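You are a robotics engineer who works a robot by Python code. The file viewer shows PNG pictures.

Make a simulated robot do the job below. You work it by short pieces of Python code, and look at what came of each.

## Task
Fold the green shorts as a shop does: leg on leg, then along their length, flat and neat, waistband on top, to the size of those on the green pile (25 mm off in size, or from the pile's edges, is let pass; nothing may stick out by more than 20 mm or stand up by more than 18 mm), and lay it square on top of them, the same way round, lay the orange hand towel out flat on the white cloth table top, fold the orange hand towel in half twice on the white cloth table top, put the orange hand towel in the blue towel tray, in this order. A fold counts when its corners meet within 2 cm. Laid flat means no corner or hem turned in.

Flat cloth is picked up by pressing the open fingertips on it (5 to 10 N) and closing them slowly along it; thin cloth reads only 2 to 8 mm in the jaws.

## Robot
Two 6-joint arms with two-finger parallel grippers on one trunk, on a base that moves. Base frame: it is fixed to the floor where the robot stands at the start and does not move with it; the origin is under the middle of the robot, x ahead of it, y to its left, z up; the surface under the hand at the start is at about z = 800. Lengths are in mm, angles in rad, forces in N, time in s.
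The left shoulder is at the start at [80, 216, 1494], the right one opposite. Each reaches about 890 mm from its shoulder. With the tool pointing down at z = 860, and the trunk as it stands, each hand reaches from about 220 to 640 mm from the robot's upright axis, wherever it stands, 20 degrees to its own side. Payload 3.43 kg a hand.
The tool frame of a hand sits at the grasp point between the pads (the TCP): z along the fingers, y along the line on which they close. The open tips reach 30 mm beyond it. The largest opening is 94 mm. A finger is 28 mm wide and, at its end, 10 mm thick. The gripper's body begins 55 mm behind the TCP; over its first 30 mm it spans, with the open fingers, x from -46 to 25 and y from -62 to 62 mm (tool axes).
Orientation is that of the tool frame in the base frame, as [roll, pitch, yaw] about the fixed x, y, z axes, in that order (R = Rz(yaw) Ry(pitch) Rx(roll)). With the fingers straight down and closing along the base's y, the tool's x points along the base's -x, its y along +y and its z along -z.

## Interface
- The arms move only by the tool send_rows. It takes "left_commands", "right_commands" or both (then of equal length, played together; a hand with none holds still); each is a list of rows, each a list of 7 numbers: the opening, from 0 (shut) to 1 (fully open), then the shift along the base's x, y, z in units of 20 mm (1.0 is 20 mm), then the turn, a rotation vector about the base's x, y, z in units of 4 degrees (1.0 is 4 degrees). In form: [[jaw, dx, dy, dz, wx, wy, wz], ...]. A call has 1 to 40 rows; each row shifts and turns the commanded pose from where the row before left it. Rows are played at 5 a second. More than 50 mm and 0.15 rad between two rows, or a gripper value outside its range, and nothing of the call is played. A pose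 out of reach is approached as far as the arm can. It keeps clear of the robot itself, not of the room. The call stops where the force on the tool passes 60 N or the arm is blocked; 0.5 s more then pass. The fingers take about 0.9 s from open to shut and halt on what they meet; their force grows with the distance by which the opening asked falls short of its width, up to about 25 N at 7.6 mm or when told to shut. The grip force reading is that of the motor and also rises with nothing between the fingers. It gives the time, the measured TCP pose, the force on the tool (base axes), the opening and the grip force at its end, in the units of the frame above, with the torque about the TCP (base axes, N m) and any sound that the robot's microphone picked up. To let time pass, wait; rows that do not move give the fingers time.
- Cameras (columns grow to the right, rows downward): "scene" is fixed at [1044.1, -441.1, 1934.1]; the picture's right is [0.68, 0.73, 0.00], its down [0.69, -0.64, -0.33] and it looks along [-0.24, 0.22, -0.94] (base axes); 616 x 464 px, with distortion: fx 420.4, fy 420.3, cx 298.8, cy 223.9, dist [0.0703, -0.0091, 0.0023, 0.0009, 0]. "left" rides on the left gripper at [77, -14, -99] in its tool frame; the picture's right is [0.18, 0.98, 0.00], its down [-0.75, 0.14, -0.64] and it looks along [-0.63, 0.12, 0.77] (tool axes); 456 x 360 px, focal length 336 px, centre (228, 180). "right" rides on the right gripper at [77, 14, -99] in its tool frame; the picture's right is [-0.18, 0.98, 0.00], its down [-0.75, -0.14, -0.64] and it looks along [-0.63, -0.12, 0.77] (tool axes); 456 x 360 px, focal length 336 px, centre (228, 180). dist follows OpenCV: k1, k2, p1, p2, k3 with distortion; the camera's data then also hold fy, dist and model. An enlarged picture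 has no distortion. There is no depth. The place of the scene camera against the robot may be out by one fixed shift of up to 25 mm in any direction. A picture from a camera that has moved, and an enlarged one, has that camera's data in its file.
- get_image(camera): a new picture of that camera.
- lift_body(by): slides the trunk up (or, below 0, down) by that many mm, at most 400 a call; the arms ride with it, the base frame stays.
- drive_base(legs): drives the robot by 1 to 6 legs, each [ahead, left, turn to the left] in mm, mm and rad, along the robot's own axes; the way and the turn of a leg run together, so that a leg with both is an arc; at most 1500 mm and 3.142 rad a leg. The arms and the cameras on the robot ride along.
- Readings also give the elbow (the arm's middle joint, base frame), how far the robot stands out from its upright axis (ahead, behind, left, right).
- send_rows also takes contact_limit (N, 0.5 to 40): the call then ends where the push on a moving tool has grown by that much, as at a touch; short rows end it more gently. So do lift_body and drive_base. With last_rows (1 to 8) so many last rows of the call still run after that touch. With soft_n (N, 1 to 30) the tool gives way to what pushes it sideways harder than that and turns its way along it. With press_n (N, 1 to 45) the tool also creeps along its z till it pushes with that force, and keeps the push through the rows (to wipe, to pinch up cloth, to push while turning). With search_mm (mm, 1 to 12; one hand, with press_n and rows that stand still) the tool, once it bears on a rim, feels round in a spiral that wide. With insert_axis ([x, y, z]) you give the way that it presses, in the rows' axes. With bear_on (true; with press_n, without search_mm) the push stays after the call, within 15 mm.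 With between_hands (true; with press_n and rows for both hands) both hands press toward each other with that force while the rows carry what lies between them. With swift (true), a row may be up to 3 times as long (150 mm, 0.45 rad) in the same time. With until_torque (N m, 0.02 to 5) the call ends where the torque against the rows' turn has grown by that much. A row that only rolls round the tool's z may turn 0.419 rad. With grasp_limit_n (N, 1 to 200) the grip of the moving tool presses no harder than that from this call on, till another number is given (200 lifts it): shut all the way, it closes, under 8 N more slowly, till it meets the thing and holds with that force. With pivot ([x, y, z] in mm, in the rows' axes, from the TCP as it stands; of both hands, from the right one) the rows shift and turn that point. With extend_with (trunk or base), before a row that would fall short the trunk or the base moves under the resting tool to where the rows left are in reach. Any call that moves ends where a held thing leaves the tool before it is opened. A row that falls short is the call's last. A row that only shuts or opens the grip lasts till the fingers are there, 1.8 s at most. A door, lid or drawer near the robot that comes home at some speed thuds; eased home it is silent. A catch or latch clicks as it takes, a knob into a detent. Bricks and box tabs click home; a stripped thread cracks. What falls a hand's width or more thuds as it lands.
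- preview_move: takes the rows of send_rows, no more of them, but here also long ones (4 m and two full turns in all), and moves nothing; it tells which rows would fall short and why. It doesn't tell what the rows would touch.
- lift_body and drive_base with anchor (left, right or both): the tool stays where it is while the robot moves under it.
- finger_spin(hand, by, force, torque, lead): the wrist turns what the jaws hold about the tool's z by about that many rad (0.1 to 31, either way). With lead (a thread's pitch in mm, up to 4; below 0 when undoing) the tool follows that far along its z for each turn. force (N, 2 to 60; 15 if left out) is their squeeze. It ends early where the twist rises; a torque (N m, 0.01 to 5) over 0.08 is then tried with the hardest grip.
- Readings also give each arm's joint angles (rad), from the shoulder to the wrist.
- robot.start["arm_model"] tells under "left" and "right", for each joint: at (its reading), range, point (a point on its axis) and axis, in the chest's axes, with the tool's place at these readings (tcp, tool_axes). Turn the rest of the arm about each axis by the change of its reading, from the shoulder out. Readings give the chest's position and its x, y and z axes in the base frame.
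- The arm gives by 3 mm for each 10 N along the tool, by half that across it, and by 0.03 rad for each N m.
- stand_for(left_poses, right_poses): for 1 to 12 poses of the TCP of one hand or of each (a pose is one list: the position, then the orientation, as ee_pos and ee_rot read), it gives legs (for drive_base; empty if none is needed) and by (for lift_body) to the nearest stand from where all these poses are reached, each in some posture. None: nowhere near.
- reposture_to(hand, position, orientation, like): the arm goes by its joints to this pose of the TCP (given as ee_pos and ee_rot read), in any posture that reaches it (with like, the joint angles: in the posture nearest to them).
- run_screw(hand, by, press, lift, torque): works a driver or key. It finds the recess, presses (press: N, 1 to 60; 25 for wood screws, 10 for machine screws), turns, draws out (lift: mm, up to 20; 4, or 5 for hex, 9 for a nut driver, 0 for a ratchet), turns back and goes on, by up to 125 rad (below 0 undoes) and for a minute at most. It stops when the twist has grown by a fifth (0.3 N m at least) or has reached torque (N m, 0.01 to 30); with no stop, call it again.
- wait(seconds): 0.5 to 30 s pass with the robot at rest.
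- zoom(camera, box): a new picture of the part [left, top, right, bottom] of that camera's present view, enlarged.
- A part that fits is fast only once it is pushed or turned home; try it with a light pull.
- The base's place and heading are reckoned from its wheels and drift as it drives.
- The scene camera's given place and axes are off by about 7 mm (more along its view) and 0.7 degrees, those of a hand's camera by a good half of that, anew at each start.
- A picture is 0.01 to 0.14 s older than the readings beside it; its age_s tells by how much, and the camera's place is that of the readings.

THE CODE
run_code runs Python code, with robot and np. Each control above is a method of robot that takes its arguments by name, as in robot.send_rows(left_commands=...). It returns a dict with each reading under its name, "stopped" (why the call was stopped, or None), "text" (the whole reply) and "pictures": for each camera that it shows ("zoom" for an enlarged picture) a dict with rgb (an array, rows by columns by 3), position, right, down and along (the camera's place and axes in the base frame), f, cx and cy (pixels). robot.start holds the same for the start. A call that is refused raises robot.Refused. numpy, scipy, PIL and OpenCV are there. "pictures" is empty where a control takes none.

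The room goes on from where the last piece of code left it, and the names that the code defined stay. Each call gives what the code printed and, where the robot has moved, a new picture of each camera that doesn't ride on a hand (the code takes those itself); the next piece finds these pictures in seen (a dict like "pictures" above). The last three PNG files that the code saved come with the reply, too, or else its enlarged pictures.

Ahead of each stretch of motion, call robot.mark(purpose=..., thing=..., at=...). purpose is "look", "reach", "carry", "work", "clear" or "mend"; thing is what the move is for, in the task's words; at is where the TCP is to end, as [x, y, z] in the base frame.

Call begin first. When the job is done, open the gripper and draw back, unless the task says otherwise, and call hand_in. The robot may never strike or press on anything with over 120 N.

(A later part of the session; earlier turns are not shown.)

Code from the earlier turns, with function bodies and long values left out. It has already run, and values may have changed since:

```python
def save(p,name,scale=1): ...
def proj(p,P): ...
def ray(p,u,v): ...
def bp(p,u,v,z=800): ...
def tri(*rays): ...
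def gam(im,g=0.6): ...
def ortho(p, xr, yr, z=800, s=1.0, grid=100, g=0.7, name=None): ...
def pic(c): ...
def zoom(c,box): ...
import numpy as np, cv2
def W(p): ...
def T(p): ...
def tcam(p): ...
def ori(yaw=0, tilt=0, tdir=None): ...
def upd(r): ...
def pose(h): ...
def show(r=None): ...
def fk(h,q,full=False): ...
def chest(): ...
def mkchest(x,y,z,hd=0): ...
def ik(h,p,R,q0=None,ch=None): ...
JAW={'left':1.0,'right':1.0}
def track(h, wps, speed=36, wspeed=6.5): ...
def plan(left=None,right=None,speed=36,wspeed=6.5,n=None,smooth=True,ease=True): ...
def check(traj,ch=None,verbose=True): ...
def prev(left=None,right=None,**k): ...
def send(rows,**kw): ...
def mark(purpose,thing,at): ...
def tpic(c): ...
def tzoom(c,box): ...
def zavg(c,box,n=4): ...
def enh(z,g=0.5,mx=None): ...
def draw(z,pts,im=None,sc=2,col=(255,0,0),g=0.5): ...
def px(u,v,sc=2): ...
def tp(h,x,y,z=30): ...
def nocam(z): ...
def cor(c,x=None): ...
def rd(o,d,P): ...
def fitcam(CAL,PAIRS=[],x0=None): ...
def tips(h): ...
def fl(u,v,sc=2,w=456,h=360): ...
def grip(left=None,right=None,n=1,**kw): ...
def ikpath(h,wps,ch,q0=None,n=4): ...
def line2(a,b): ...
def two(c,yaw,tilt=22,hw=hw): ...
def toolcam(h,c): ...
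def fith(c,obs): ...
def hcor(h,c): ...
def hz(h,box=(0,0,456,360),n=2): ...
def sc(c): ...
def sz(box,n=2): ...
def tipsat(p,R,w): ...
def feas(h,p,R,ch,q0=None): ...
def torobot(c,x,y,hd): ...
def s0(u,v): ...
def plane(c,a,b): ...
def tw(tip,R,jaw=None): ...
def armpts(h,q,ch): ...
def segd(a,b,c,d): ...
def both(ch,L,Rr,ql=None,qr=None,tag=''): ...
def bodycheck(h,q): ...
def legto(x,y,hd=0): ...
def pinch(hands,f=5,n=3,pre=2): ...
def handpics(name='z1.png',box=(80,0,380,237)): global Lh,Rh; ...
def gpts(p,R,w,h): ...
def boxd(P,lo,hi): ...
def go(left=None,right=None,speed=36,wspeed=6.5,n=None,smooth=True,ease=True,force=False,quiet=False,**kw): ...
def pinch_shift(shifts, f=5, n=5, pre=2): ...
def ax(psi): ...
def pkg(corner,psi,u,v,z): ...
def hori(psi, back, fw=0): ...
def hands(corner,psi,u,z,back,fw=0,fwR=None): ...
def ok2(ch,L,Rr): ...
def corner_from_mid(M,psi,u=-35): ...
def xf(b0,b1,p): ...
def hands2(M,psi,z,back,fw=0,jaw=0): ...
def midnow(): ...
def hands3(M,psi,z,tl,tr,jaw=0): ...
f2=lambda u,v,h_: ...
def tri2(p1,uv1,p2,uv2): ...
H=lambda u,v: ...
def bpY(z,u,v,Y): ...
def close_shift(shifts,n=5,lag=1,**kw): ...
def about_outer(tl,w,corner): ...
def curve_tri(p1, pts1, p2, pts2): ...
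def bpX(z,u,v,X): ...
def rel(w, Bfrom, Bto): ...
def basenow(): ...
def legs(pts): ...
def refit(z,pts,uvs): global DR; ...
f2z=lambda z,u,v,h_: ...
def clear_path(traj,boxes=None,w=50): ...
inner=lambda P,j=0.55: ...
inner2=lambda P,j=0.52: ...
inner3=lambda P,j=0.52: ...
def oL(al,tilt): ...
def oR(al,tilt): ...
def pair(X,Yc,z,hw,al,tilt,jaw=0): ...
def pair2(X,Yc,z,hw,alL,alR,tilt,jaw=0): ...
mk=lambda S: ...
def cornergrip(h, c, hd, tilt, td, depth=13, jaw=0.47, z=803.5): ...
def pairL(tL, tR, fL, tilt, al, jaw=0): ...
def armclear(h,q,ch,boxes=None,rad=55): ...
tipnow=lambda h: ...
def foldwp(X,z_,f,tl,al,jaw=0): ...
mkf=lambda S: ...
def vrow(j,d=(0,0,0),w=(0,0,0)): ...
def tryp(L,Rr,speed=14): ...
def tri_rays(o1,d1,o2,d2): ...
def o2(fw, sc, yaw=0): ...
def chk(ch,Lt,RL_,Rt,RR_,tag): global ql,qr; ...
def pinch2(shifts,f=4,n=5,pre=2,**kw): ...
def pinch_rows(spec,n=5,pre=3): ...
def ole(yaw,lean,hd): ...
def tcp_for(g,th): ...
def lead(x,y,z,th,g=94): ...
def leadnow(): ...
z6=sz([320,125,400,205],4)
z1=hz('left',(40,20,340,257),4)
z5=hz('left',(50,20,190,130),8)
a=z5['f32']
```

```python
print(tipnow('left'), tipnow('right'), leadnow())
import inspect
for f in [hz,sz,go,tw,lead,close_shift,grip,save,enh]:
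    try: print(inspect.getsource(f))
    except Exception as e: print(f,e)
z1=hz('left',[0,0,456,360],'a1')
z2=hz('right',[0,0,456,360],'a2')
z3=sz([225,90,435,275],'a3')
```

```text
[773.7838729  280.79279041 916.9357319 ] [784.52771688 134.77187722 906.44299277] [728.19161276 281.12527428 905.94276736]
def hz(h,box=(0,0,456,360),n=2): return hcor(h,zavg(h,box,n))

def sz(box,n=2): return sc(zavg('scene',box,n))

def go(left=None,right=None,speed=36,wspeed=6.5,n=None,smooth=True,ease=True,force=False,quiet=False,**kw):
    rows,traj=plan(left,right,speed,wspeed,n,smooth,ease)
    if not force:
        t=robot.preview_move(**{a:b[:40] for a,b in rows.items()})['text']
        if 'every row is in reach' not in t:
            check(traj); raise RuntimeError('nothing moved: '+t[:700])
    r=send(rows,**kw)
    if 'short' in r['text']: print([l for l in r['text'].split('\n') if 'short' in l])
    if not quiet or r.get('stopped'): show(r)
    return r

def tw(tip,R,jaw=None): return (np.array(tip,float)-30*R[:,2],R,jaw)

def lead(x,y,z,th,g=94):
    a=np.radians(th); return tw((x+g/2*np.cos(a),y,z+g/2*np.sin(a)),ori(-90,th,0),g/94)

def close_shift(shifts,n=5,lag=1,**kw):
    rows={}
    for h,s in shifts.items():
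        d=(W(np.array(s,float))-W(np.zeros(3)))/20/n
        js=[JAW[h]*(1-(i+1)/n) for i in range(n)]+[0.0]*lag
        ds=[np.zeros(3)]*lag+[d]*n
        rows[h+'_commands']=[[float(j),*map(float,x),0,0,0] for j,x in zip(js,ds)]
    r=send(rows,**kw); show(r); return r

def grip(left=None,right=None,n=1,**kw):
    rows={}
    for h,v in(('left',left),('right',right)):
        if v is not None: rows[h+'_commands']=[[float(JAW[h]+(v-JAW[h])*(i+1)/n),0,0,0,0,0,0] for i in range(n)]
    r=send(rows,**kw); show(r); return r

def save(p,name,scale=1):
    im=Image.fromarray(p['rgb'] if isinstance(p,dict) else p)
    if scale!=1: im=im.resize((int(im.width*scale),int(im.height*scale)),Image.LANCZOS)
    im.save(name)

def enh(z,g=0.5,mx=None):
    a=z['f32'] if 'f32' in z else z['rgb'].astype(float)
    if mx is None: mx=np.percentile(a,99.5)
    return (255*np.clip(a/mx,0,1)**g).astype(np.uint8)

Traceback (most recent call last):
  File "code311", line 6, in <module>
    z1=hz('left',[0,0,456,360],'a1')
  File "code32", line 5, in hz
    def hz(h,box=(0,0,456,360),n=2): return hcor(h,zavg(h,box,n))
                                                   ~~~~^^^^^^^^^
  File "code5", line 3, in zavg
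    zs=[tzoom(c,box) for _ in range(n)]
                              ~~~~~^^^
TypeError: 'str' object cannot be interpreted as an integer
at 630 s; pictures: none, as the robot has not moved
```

```python
z1=hz('left',(0,0,456,360),3)
z2=hz('right',(0,0,456,360),3)
z3=sz([225,90,435,275],3)
save(enh(z1,0.8),'a1.png');save(enh(z2,0.8),'a2.png');save(enh(z3,0.8),'a3.png')
print(z1['rgb'].shape,z3['rgb'].shape)
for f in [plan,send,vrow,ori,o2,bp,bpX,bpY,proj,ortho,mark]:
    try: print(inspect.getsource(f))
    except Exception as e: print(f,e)
```

```text
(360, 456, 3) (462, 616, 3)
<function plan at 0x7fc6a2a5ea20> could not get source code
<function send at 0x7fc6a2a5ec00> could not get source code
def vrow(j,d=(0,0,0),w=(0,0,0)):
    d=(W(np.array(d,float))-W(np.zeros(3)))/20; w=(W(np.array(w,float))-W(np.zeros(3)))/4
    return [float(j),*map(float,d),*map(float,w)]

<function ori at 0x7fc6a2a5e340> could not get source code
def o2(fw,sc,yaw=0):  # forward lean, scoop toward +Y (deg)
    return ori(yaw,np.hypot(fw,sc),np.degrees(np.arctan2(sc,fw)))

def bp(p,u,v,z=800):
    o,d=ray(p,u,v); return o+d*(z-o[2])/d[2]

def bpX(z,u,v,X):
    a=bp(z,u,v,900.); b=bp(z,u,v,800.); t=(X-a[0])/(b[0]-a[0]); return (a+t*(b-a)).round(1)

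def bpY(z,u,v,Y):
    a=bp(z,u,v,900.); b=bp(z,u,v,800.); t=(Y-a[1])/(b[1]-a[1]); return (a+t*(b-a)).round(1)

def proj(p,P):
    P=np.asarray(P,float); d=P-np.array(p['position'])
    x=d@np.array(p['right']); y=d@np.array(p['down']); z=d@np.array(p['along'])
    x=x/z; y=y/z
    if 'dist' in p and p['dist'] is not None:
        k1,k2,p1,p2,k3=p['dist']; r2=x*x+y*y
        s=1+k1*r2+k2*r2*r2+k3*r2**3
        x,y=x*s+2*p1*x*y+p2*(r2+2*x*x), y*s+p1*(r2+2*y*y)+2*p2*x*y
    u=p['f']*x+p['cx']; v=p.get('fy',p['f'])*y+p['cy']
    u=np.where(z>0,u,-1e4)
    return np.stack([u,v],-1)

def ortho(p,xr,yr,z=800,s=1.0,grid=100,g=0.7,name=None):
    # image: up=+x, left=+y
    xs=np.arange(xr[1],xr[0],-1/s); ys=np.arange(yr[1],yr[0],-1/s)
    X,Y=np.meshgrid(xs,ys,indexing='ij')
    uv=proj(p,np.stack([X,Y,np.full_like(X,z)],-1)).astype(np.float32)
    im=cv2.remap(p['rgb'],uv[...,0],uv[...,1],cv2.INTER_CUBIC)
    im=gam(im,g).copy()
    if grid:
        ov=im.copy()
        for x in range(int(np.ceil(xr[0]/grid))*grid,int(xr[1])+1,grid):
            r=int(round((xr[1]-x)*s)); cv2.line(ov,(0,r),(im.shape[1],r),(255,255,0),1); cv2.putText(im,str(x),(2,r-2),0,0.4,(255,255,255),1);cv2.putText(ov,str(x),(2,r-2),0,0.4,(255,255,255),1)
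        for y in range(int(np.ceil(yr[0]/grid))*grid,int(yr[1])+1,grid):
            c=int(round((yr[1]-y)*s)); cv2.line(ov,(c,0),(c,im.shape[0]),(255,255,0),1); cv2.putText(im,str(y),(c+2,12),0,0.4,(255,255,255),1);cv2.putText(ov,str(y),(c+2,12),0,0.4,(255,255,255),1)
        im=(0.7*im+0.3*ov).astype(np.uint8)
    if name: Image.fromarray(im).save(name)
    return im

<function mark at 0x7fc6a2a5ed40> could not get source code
at 630 s; pictures: a1.png, a2.png, a3.png
```

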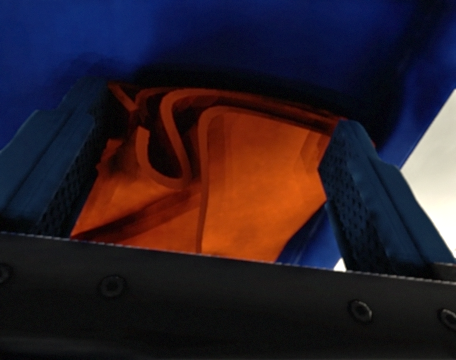

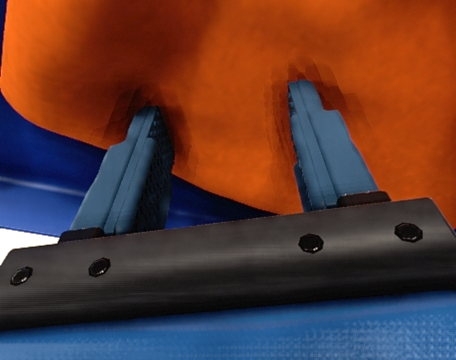

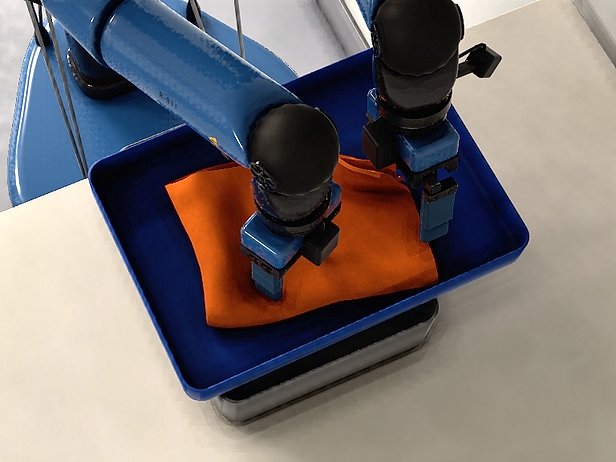

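```python
z1=hz('left',(80,60,240,200),4)
save(enh(z1,0.55),'a1.png',1.6)
z3=sz([310,130,390,210],4)
save(enh(z3,0.7),'a3.png',1.4)
print(z1['position'],z1['rgb'].shape)
r=robot.wait(seconds=0.5); upd(r); show(r)
```

```text
[ 736.79868242  351.57888415 1032.17009145] (360, 456, 3)
left [766.5 280.9 946.1] z [ 0.23 -0.   -0.97] yaw -90.4 w 93.8 gf 0.4 F [-0.3 -0.6 -0.2] q [-0.264, 0.326, 0.0, 1.592, -0.061, -1.686, -1.328]
right [782.9 134.7 936.4] z [ 0.05  0.   -1.  ] yaw 24.8 w 55.7 gf 0.1 F [0.2 0.9 1.8] q [-0.318, 0.511, 0.0, 1.29, -0.016, -1.751, -0.115]
base [191. 187.] 0.3 chest z 1404.2 t 630.2
at 630 s; pictures: scene, a1.png, a3.png
```

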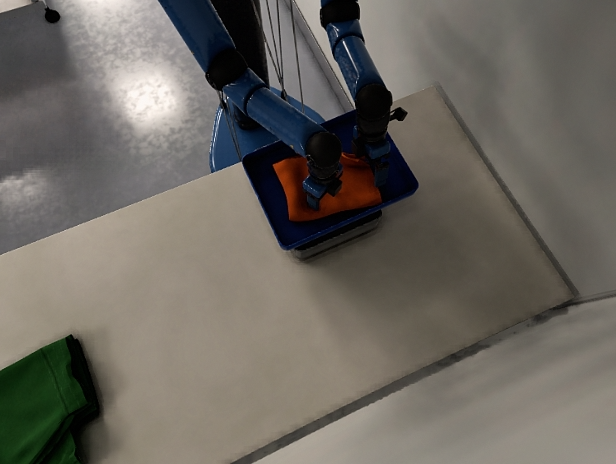

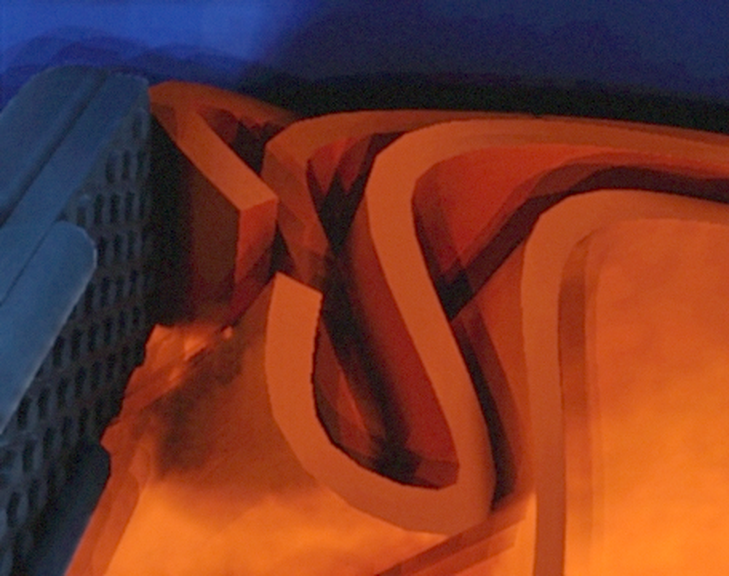

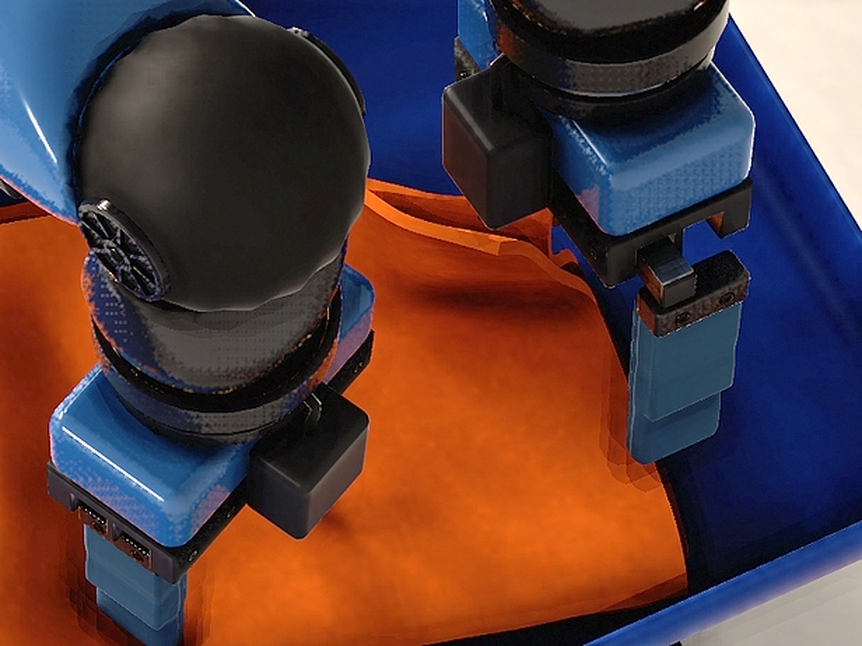

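```python
pts={'BLbend':(155,90),'BLmid':(205,150),'BLtip':(255,205),'TLbend':(285,160),'TLmid':(340,280),'TLtop':(440,470),'TRtip':(298,283),'TRside':(295,400),'TRtop':(440,510),'TRbend':(395,180),'BRbend':(555,225),'BRup':(548,570),'fingerTipCorner':(146,80),'floorBL':(400,115),'TRflat':(600,140),'BRflat':(650,203)}
for k,(u,v) in pts.items():
    print(k,[bpY(z1,u/1.6,v/1.6,Y) for Y in (288,295,300)])
zr=hz('right',(0,0,456,360),2)
print(zr['position'])
o=ortho(dict(sz([225,90,435,275],3)),(560,900),(-50,400),903,2.0,grid=50,g=0.7,name='a1.png')
```

```text
BLbend [array([731.3, 288. , 900.1]), array([731.9, 295. , 914.6]), array([732.4, 300. , 925. ])]
BLmid [array([735.9, 288. , 911.7]), array([736. , 295. , 924.9]), array([736. , 300. , 934.4])]
BLtip [array([740. , 288. , 921.2]), array([739.6, 295. , 933.4]), array([739.4, 300. , 942.2])]
TLbend [array([742.9, 288. , 912.8]), array([742.2, 295. , 926. ]), array([741.7, 300. , 935.3])]
TLmid [array([746.4, 288. , 932.9]), array([745.3, 295. , 943.8]), array([744.6, 300. , 951.6])]
TLtop [array([751.6, 288. , 957.3]), array([749.9, 295. , 965.6]), array([748.8, 300. , 971.4])]
TRtip [array([743. , 288. , 933.5]), array([742.3, 295. , 944.4]), array([741.8, 300. , 952.1])]
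TRside [array([742. , 288. , 949.1]), array([741.4, 295. , 958.3]), array([741. , 300. , 964.8])]
TRtop [array([751. , 288. , 961.6]), array([749.5, 295. , 969.3]), array([748.3, 300. , 974.9])]
TRbend [array([752.7, 288. , 915.6]), array([750.9, 295. , 928.5]), array([749.7, 300. , 937.6])]
BRbend [array([766.5, 288. , 922.7]), array([763.3, 295. , 934.8]), array([760.9, 300. , 943.4])]
BRup [array([757.5, 288. , 967.8]), array([755.2, 295. , 974.9]), array([753.6, 300. , 980. ])]
fingerTipCorner [array([730.5, 288. , 898.1]), array([731.2, 295. , 912.8]), array([731.7, 300. , 923.4])]
floorBL [array([754.5, 288. , 902.3]), array([752.6, 295. , 916.6]), array([751.2, 300. , 926.8])]
TRflat [array([774.6, 288. , 905.3]), array([770.4, 295. , 919.3]), array([767.5, 300. , 929.3])]
BRflat [array([776.9, 288. , 917.9]), array([772.5, 295. , 930.5]), array([769.3, 300. , 939.5])]
[ 704.53476177  116.39660564 1034.78455221]
at 630 s; pictures: a1.png
```

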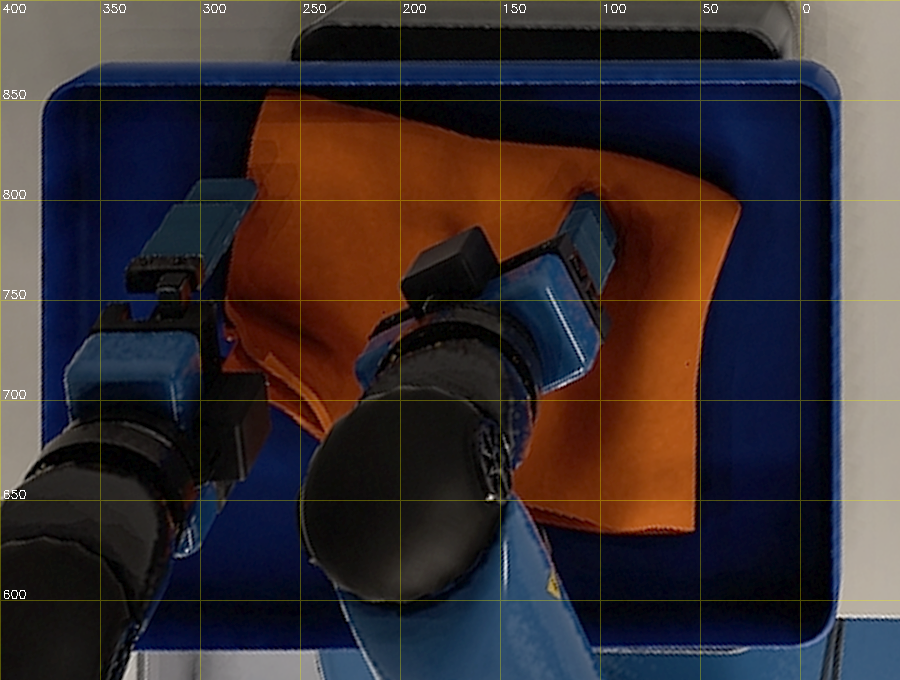

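```python
mark('mend','orange hand towel',(775,281,950))
r=go(left=[lead(729,281,917,13.5,84),lead(740,281,921,13.5,70)],speed=5,quiet=True)
print(leadnow(),JAW)
def leadg():
    p,R=pose('left')[:2]; t=tipnow('left'); g=JAW['left']*94
    y=R[:,1] if R[2,1]<0 else -R[:,1]
    return t+y*g/2
print(leadg())
z1=hz('left',(80,50,280,220),4)
save(enh(z1,0.55),'a1.png',1.8)
```

```text
[740.14655973 282.41282447 920.80176757] {'left': 0.7446808510638298, 'right': 0.6}
[740.04939258 282.41277935 920.77813404]
at 632 s; pictures: scene, a1.png
```

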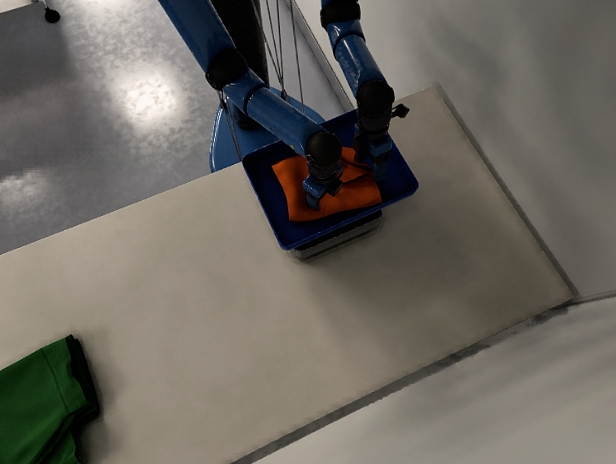

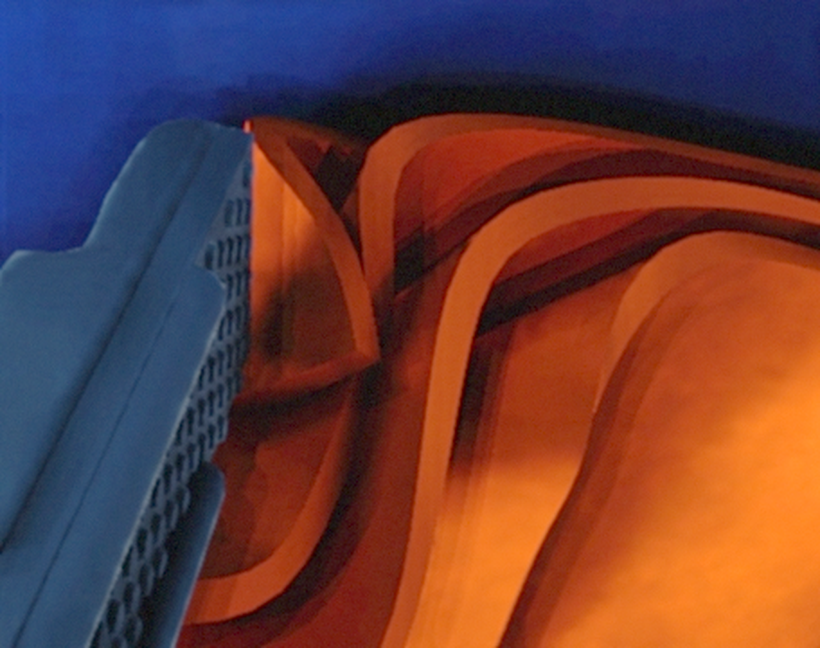

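```python
pts={'BLbend':(255,125),'BLmid':(330,220),'BLtip':(375,360),'BLhem2':(245,400),'TLflat':(520,122),'TLbend':(378,180),'TLmid':(365,400),'TLtop':(280,595),'TLpad':(190,610),'TRflat':(680,192),'TRbend':(480,260),'TRup':(400,640),'BRflat':(750,240),'fingerTipCorner':(250,130)}
for k,(u,v) in pts.items():
    print(k,[bpY(z1,u/1.8,v/1.8,Y) for Y in (275,282,288,295)])
z3=sz([310,130,390,210],4)
save(enh(z3,0.7),'a3.png',1.6)
z2=hz('left',(0,0,456,360),3);save(enh(z2,0.7),'a2.png',2)
```

```text
BLbend [array([746.2, 275. , 879. ]), array([745.5, 282. , 893.7]), array([744.8, 288. , 906.2]), array([744.1, 295. , 920.9])]
BLmid [array([753.9, 275. , 903.2]), array([752.5, 282. , 915.7]), array([751.3, 288. , 926.4]), array([749.8, 295. , 938.9])]
BLtip [array([756.1, 275. , 932.1]), array([754.5, 282. , 942. ]), array([753.1, 288. , 950.5]), array([751.5, 295. , 960.4])]
BLhem2 [array([742.7, 275. , 939.2]), array([742.3, 282. , 948.5]), array([741.9, 288. , 956.4]), array([741.5, 295. , 965.7])]
TLflat [array([783.6, 275. , 872.2]), array([779.5, 282. , 887.5]), array([776. , 288. , 900.5]), array([771.9, 295. , 915.8])]
TLbend [array([760.9, 275. , 892.4]), array([758.8, 282. , 905.8]), array([757.1, 288. , 917.4]), array([755. , 295. , 930.8])]
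TLmid [array([754.3, 275. , 939.1]), array([752.9, 282. , 948.4]), array([751.6, 288. , 956.3]), array([750.1, 295. , 965.6])]
TLtop [array([744.5, 275. , 966. ]), array([743.9, 282. , 972.9]), array([743.4, 288. , 978.8]), array([742.8, 295. , 985.7])]
TLpad [array([737.3, 275. , 967.3]), array([737.4, 282. , 974.1]), array([737.4, 288. , 979.9]), array([737.5, 295. , 986.6])]
TRflat [array([802.8, 275. , 890.8]), array([797. , 282. , 904.4]), array([792., 288., 916.]), array([786.2, 295. , 929.6])]
TRbend [array([771. , 275. , 911.1]), array([768. , 282. , 922.9]), array([765.5, 288. , 933. ]), array([762.5, 295. , 944.8])]
TRup [array([753.8, 275. , 971.7]), array([752.4, 282. , 978.1]), array([751.1, 288. , 983.5]), array([749.7, 295. , 989.9])]
BRflat [array([809. , 275. , 903.2]), array([802.7, 282. , 915.7]), array([797.2, 288. , 926.4]), array([790.9, 295. , 938.9])]
fingerTipCorner [array([745.5, 275. , 880.6]), array([744.8, 282. , 895.1]), array([744.2, 288. , 907.5]), array([743.6, 295. , 922. ])]
at 632 s; pictures: a3.png, a2.png
```

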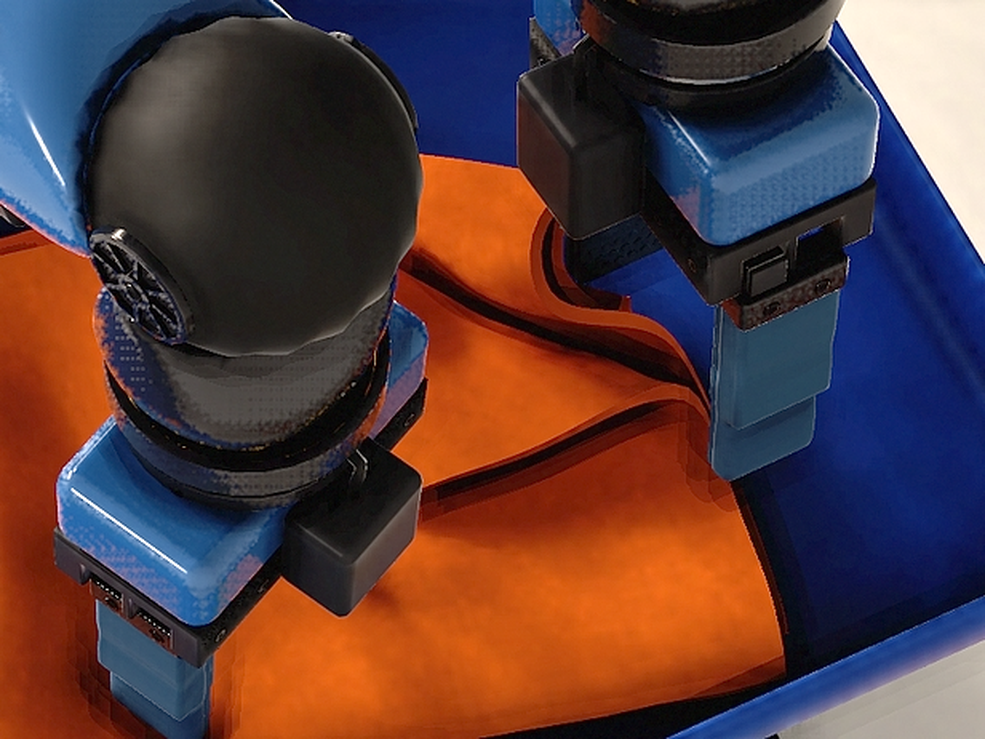

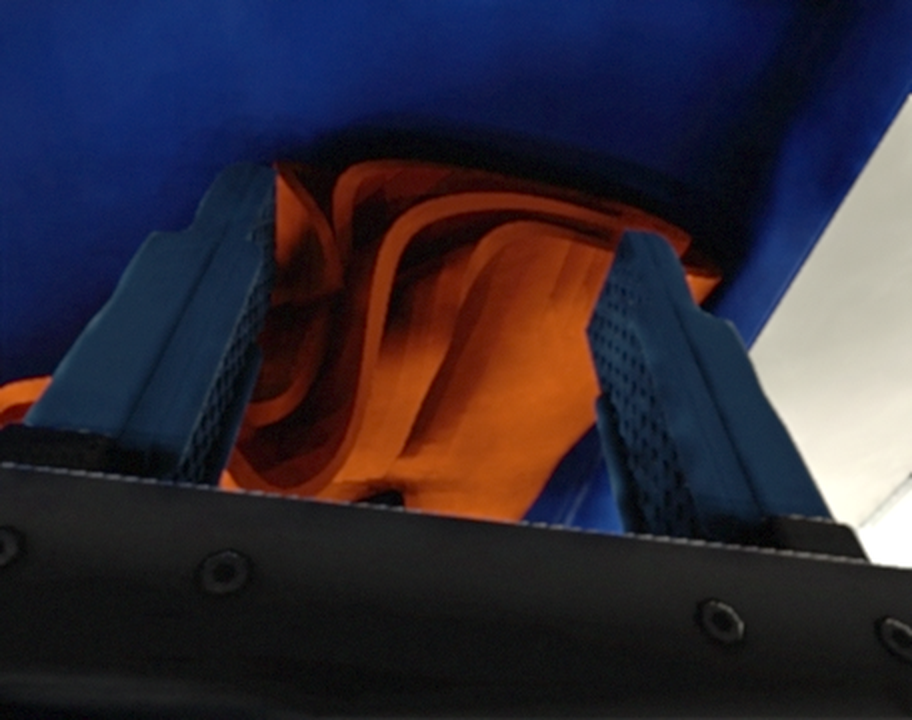

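```python
z3=sz([340,145,380,180],8)
save(enh(z3,0.5),'a3.png',1.6)
print(z3['rgb'].shape, z3['position'])
```

```text
(462, 616, 3) [1136.09896408  -95.79399168 1916.58082261]
at 632 s; pictures: a3.png
```

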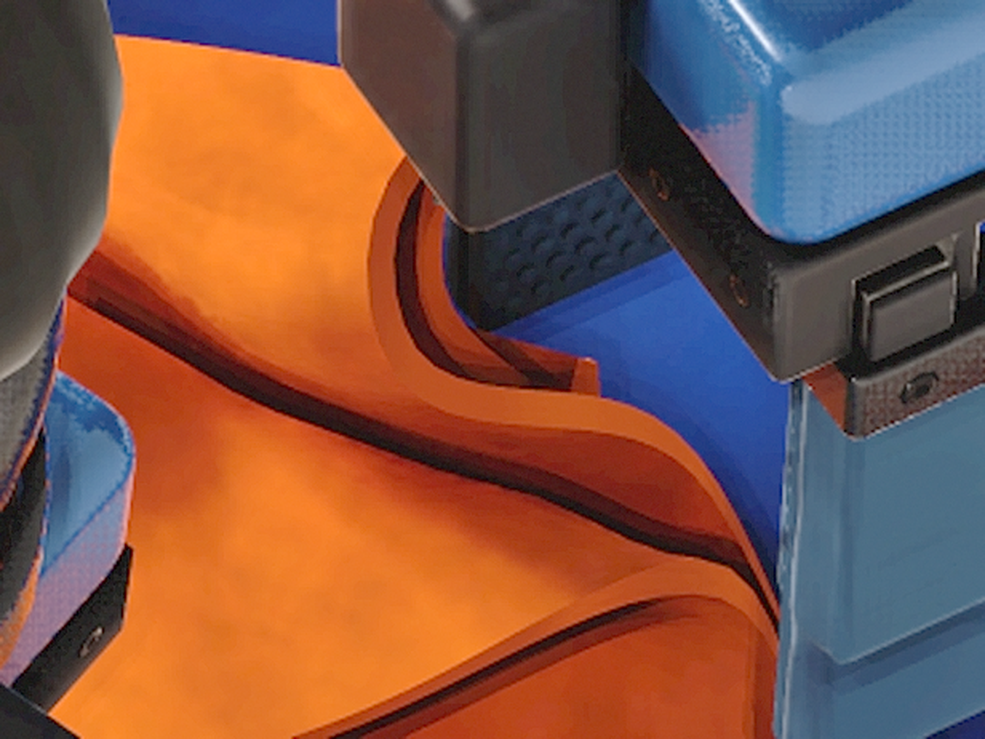

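```python
print('finger -Y corner by scene',bp(z3,490/1.6,330/1.6,921))
off=np.array([740,268.4,921])-bp(z3,490/1.6,330/1.6,921); print(off)
def tri2(zl,a,zs,b,off):
    o1,d1=ray(zl,*a); o2_,d2=ray(zs,*b); return tri_rays(o1,d1,o2_+off,d2)
off2=off+np.array([3.5,0,0])
print('BLbend',tri2(z1,(255/1.8,125/1.8),z3,(595/1.6,365/1.6),off2))
print('TRtop',tri2(z2,(300/2,490/2),z3,(385/1.6,230/1.6),off2),tri2(z2,(345/2,440/2),z3,(385/1.6,330/1.6),off2))
print('TLtop',tri2(z1,(280/1.8,595/1.8),z3,(425/1.6,250/1.6),off2))
print('TRbend',tri2(z1,(480/1.8,260/1.8),z3,(610/1.6,412/1.6),off2))
print('TLbend',tri2(z1,(378/1.8,180/1.8),z3,(560/1.6,390/1.6),off2))
for zz in (900,910,920,930): print(zz,'BLtip',bp(z1,375/1.8,360/1.8,zz).round(1),'BLhem2',bp(z1,245/1.8,400/1.8,zz).round(1), 'scene uv',(proj(z3,bp(z1,375/1.8,360/1.8,zz)-off2)*1.6).round())
z4=sz([290,140,380,215],4);save(enh(z4,0.6),'a3.png',1.6)
z5=hz('right',(0,0,456,360),2);save(enh(z5,0.6),'a2.png',1.6)
```

```text
finger -Y corner by scene [730.56477929 264.47166597 921.        ]
[9.43522071 3.92833403 0.        ]
BLbend (array([745.2, 285.5, 900.8]), np.float64(0.2))
TRtop (array([745.1, 248.7, 962. ]), np.float64(4.1)) (array([753.6, 247.5, 949.9]), np.float64(7.4))
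TLtop (array([744.1, 256.6, 949.1]), np.float64(4.2))
TRbend (array([764.4, 278.6, 922.1]), np.float64(9.5))
TLbend (array([754.1, 279.8, 907.8]), np.float64(10.8))
900 BLtip [761.4 252.3 900. ] BLhem2 [744.5 245.4 900. ] scene uv [420. 572.]
910 BLtip [759.8 259.4 910. ] BLhem2 [744.  252.9 910. ] scene uv [474. 504.]
920 BLtip [758.1 266.4 920. ] BLhem2 [743.6 260.5 920. ] scene uv [529. 436.]
930 BLtip [756.5 273.5 930. ] BLhem2 [743.1 268.  930. ] scene uv [585. 366.]
at 632 s; pictures: a3.png, a2.png
```

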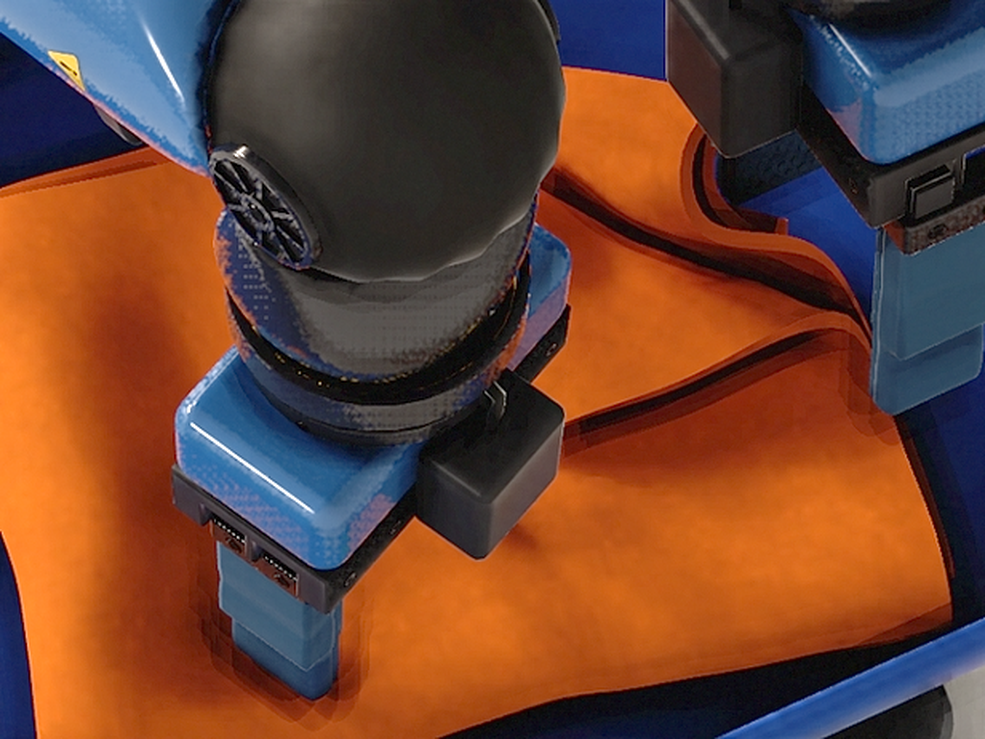

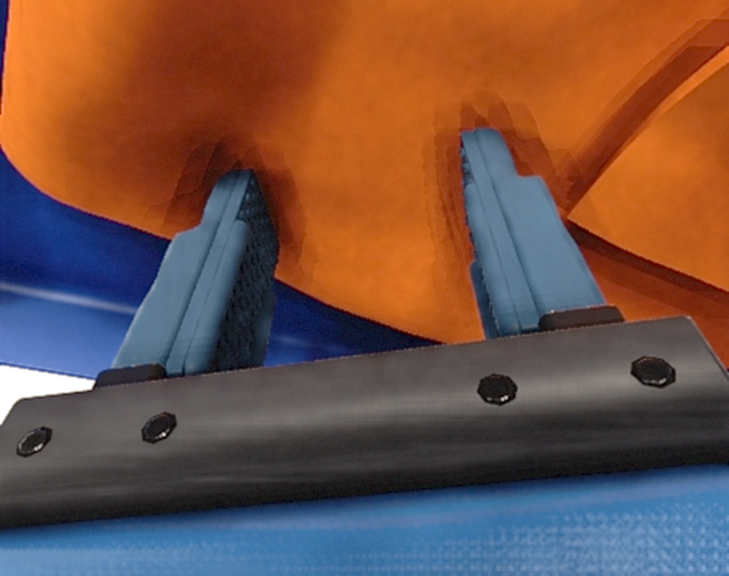

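```python
zA=z1; zA2=z2
r=go(left=[lead(724,282,921,13.5,70)],speed=5,quiet=True)
print(leadg())
z1=hz('left',(80,50,280,220),4)
save(enh(z1,0.55),'a1.png',1.8)
z3=sz([335,140,385,182],8)
save(enh(z3,0.5),'a3.png',1.6)
z2=hz('left',(0,0,456,360),3);save(enh(z2,0.7),'a2.png',2)
```

```text
[723.5796205  280.86468126 920.07813404]
at 633 s; pictures: scene, a1.png, a3.png, a2.png
```

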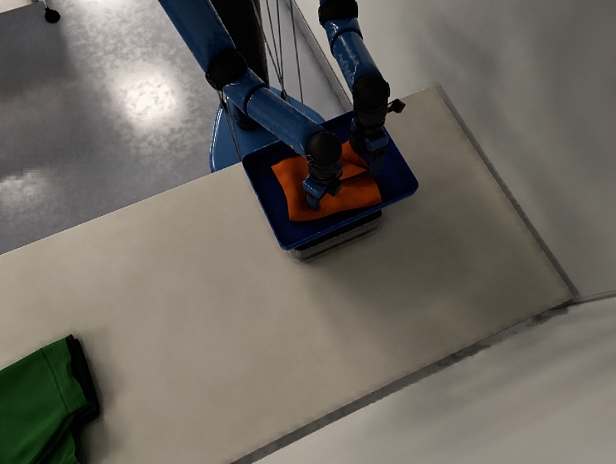

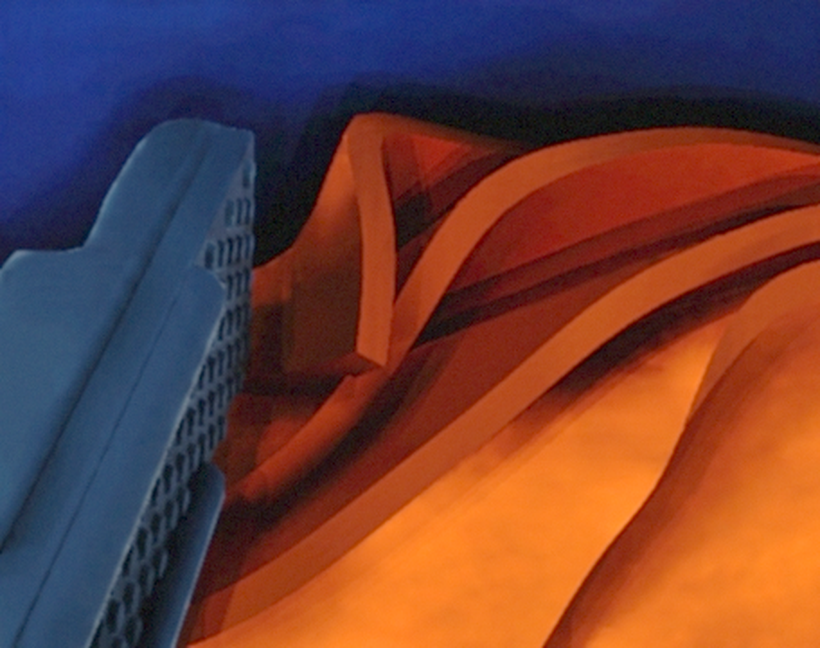

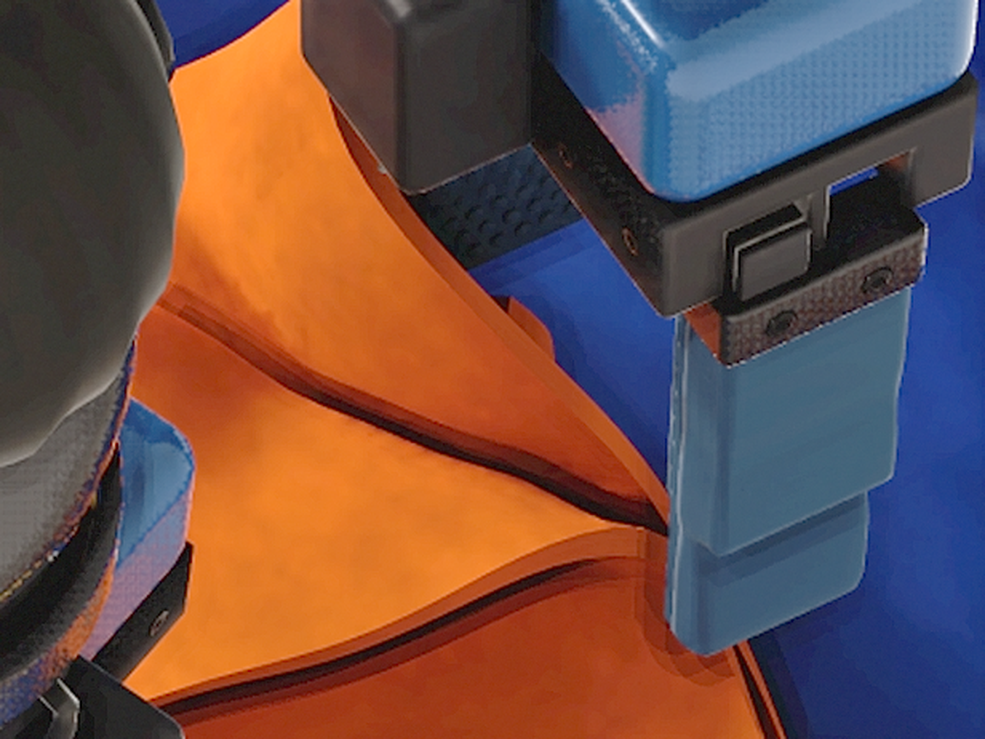

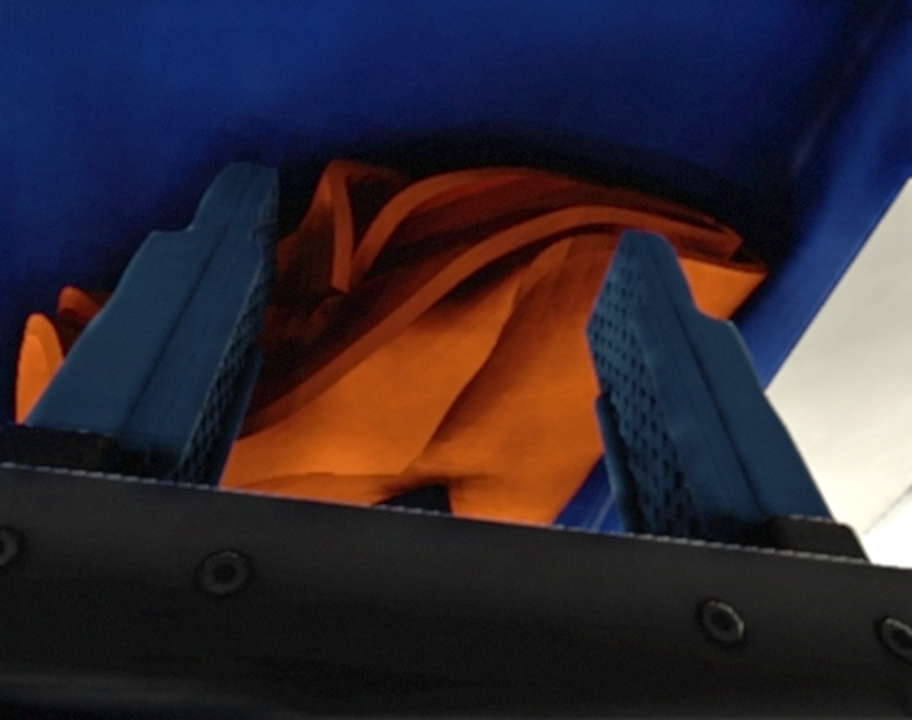

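```python
print('finger pad corner by scene',bp(z3,470/1.6,268/1.6,920))
print('A',tri2(z1,(365/1.8,122/1.8),z3,(550/1.6,358/1.6),off2))
print('C',tri2(z1,(373/1.8,360/1.8),z3,(505/1.6,300/1.6),off2))
# edges: intersect left-cam edge points with scene edge
def edge3(zl,uv,zs,poly,off):
    o,d=ray(zl,*uv); best=None
    P=np.array(poly,float)
    for zz in np.arange(888,975,0.5):
        p=o+d*(zz-o[2])/d[2]; q=proj(zs,p-off)
        ds=[]
        for a,b in zip(P[:-1],P[1:]):
            t=np.clip((q-a)@(b-a)/((b-a)@(b-a)),0,1); ds.append(np.linalg.norm(q-a-t*(b-a)))
        if best is None or min(ds)<best[0]: best=(min(ds),p)
    return best[1].round(1),round(best[0],1)
TRedge=np.array([(345,110),(390,200),(440,260),(520,345),(600,430),(660,500)])/1.6
for uv in [(200,620),(350,530),(500,410),(650,280),(800,220)]:
    print('TR',uv,edge3(z1,np.array(uv)/1.8,z3,TRedge,off2))
for k,uv in {'TL1':(260,490),'TL2':(400,340),'TL3':(450,240),'TL4':(520,175),'TL5':(680,135),'BLbase':(500,145),'BLfold2':(300,240),'BLfold3':(255,268),'hem':(250,385)}.items():
    print(k,[bpY(z1,uv[0]/1.8,uv[1]/1.8,Y) for Y in (265,275,282)])
print('BLfold on floor',bp(z1,305/1.8,235/1.8,894),bp(z1,255/1.8,268/1.8,894),bp(z1,350/1.8,125/1.8,894))
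for k,uv in {'inner':(740,243),'outer':(765,268),'TLc':(70,292),'TRc':(35,318)}.items():
    print(k,[bp(z2,uv[0]/2,uv[1]/2,zz).round(1) for zz in (897,905,920)])
```

```text
finger pad corner by scene [714.73118036 269.37967437 920.        ]
A (array([740.1, 285.4, 900.5]), np.float64(4.1))
C (array([739.6, 272.5, 929.5]), np.float64(2.1))
TR (200, 620) (array([722.3, 256.9, 951.5]), np.float64(1.4))
TR (350, 530) (array([737.4, 261.7, 944. ]), np.float64(0.6))
TR (500, 410) (array([754. , 270.3, 934.5]), np.float64(0.0))
TR (650, 280) (array([772.8, 279.8, 922. ]), np.float64(0.9))
TR (800, 220) (array([787.6, 290.2, 925. ]), np.float64(68.1))
TL1 [array([728.3, 265. , 941.3]), array([727.6, 275. , 952.8]), array([727.1, 282. , 960.9])]
TL2 [array([746.1, 265. , 913.7]), array([743.4, 275. , 928.4]), array([741.5, 282. , 938.6])]
TL3 [array([756.1, 265. , 889.2]), array([752.2, 275. , 906.6]), array([749.5, 282. , 918.8])]
TL4 [array([770.1, 265. , 868.7]), array([764.7, 275. , 888.4]), array([760.8, 282. , 902.2])]
TL5 [array([801.8, 265. , 850.5]), array([792.7, 275. , 872.3]), array([786.4, 282. , 887.5])]
BLbase [array([768.8, 265. , 859. ]), array([763.5, 275. , 879.8]), array([759.8, 282. , 894.4])]
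BLfold2 [array([735.8, 265. , 891. ]), array([734.2, 275. , 908.2]), array([733.1, 282. , 920.2])]
BLfold3 [array([729.7, 265. , 898.4]), array([728.8, 275. , 914.8]), array([728.2, 282. , 926.2])]
hem [array([728.1, 265. , 923.3]), array([727.4, 275. , 936.8]), array([726.9, 282. , 946.3])]
BLfold on floor [736.09986706 267.52405539 894.        ] [729.94032723 262.3172206  894.        ] [740.83497109 283.09004583 894.        ]
inner [array([862.7, 269.3, 897. ]), array([855. , 273.9, 905. ]), array([840.6, 282.5, 920. ])]
outer [array([876.7, 260.8, 897. ]), array([868.3, 265.9, 905. ]), array([852.4, 275.4, 920. ])]
TLc [array([682.1, 247.9, 897. ]), array([684.3, 253.7, 905. ]), array([688.3, 264.5, 920. ])]
TRc [array([673.4, 240.1, 897. ]), array([676. , 246.3, 905. ]), array([681. , 257.9, 920. ])]
at 633 s; pictures: none, as the robot has not moved
```

```python
mark('mend','orange hand towel',(739,302,929))
Ru=ori(-90,0,0)
r=go(left=[lead(724,297,920,10,58),lead(728,304,912,4,30),tw((739,304,900),Ru,22/94)],speed=9,quiet=True)
print(tipnow('left'))
z1=hz('left',(130,50,330,220),4)
save(enh(z1,0.55),'a1.png',1.8)
z3=sz([335,140,385,182],8)
save(enh(z3,0.5),'a3.png',1.6)
z2=hz('left',(0,0,456,360),3);save(enh(z2,0.7),'a2.png',2)
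```

```text
[739.80057583 303.8672774  899.70047583]
at 635 s; pictures: scene, a1.png, a3.png, a2.png
```

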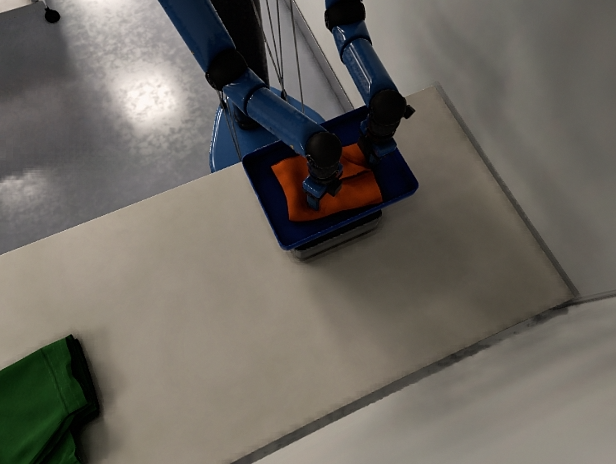

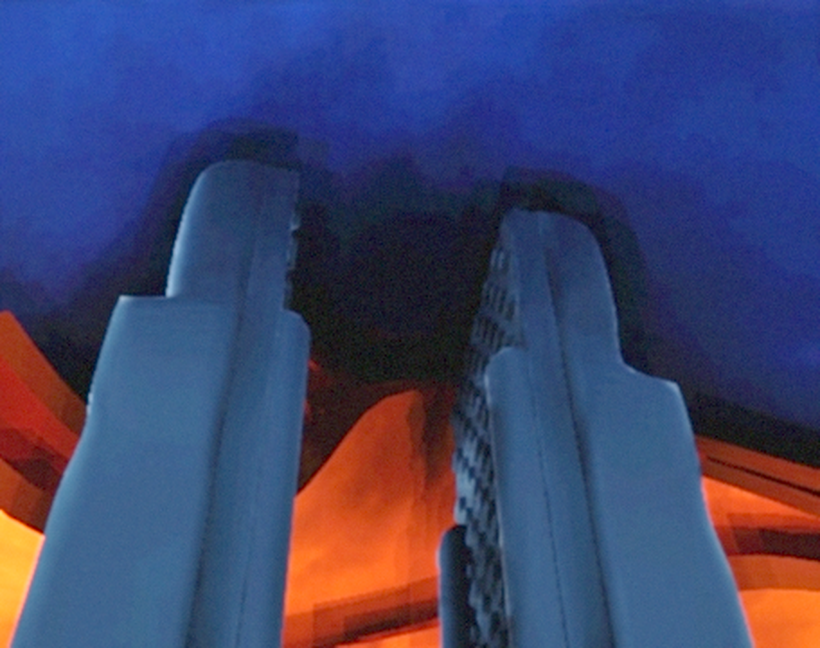

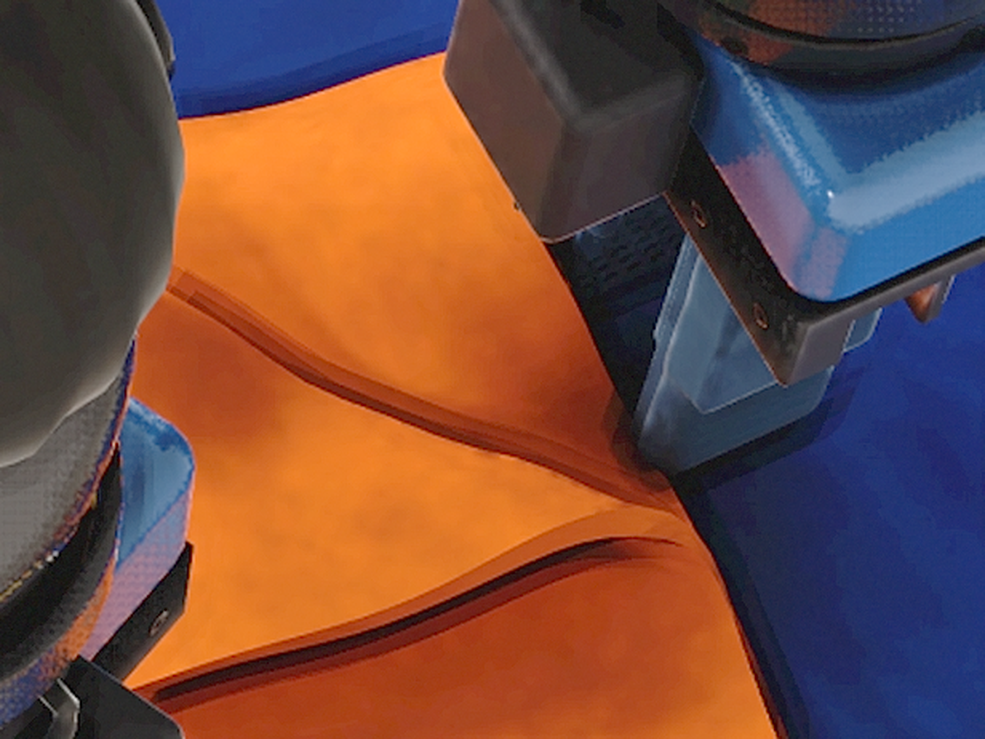

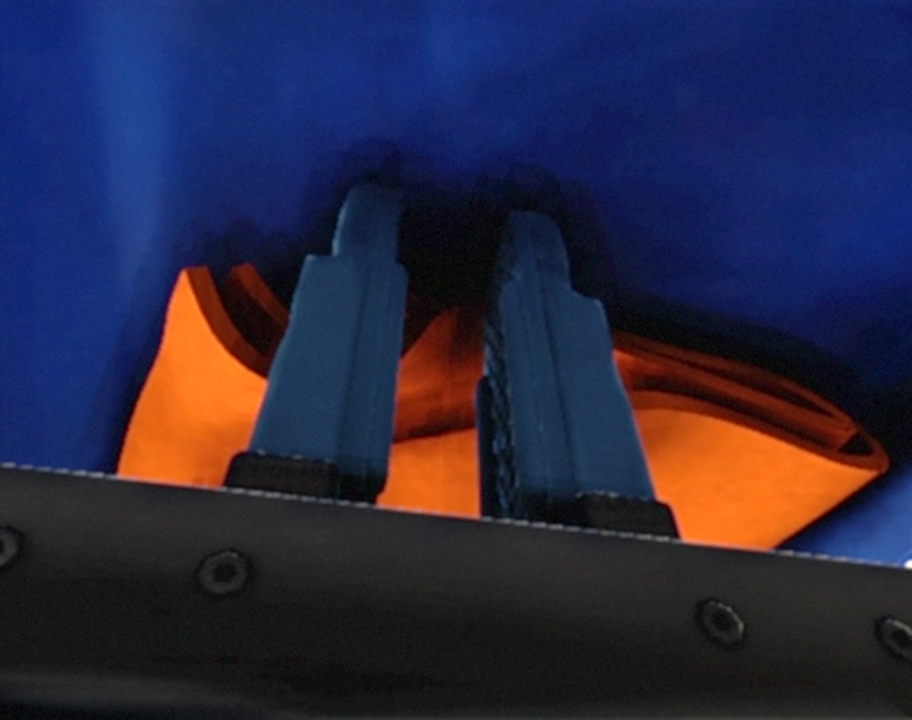

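```python
z1=hz('left',(180,115,260,195),10)
save(enh(z1,0.35),'a1.png',1.8)
z4=hz('left',(70,110,170,210),10)
save(enh(z4,0.4),'a3.png',1.8)
z5=hz('left',(296,150,456,260),6)
save(enh(z5,0.5),'a2.png',1.8)
```

```text
at 635 s; pictures: a1.png, a3.png, a2.png
```

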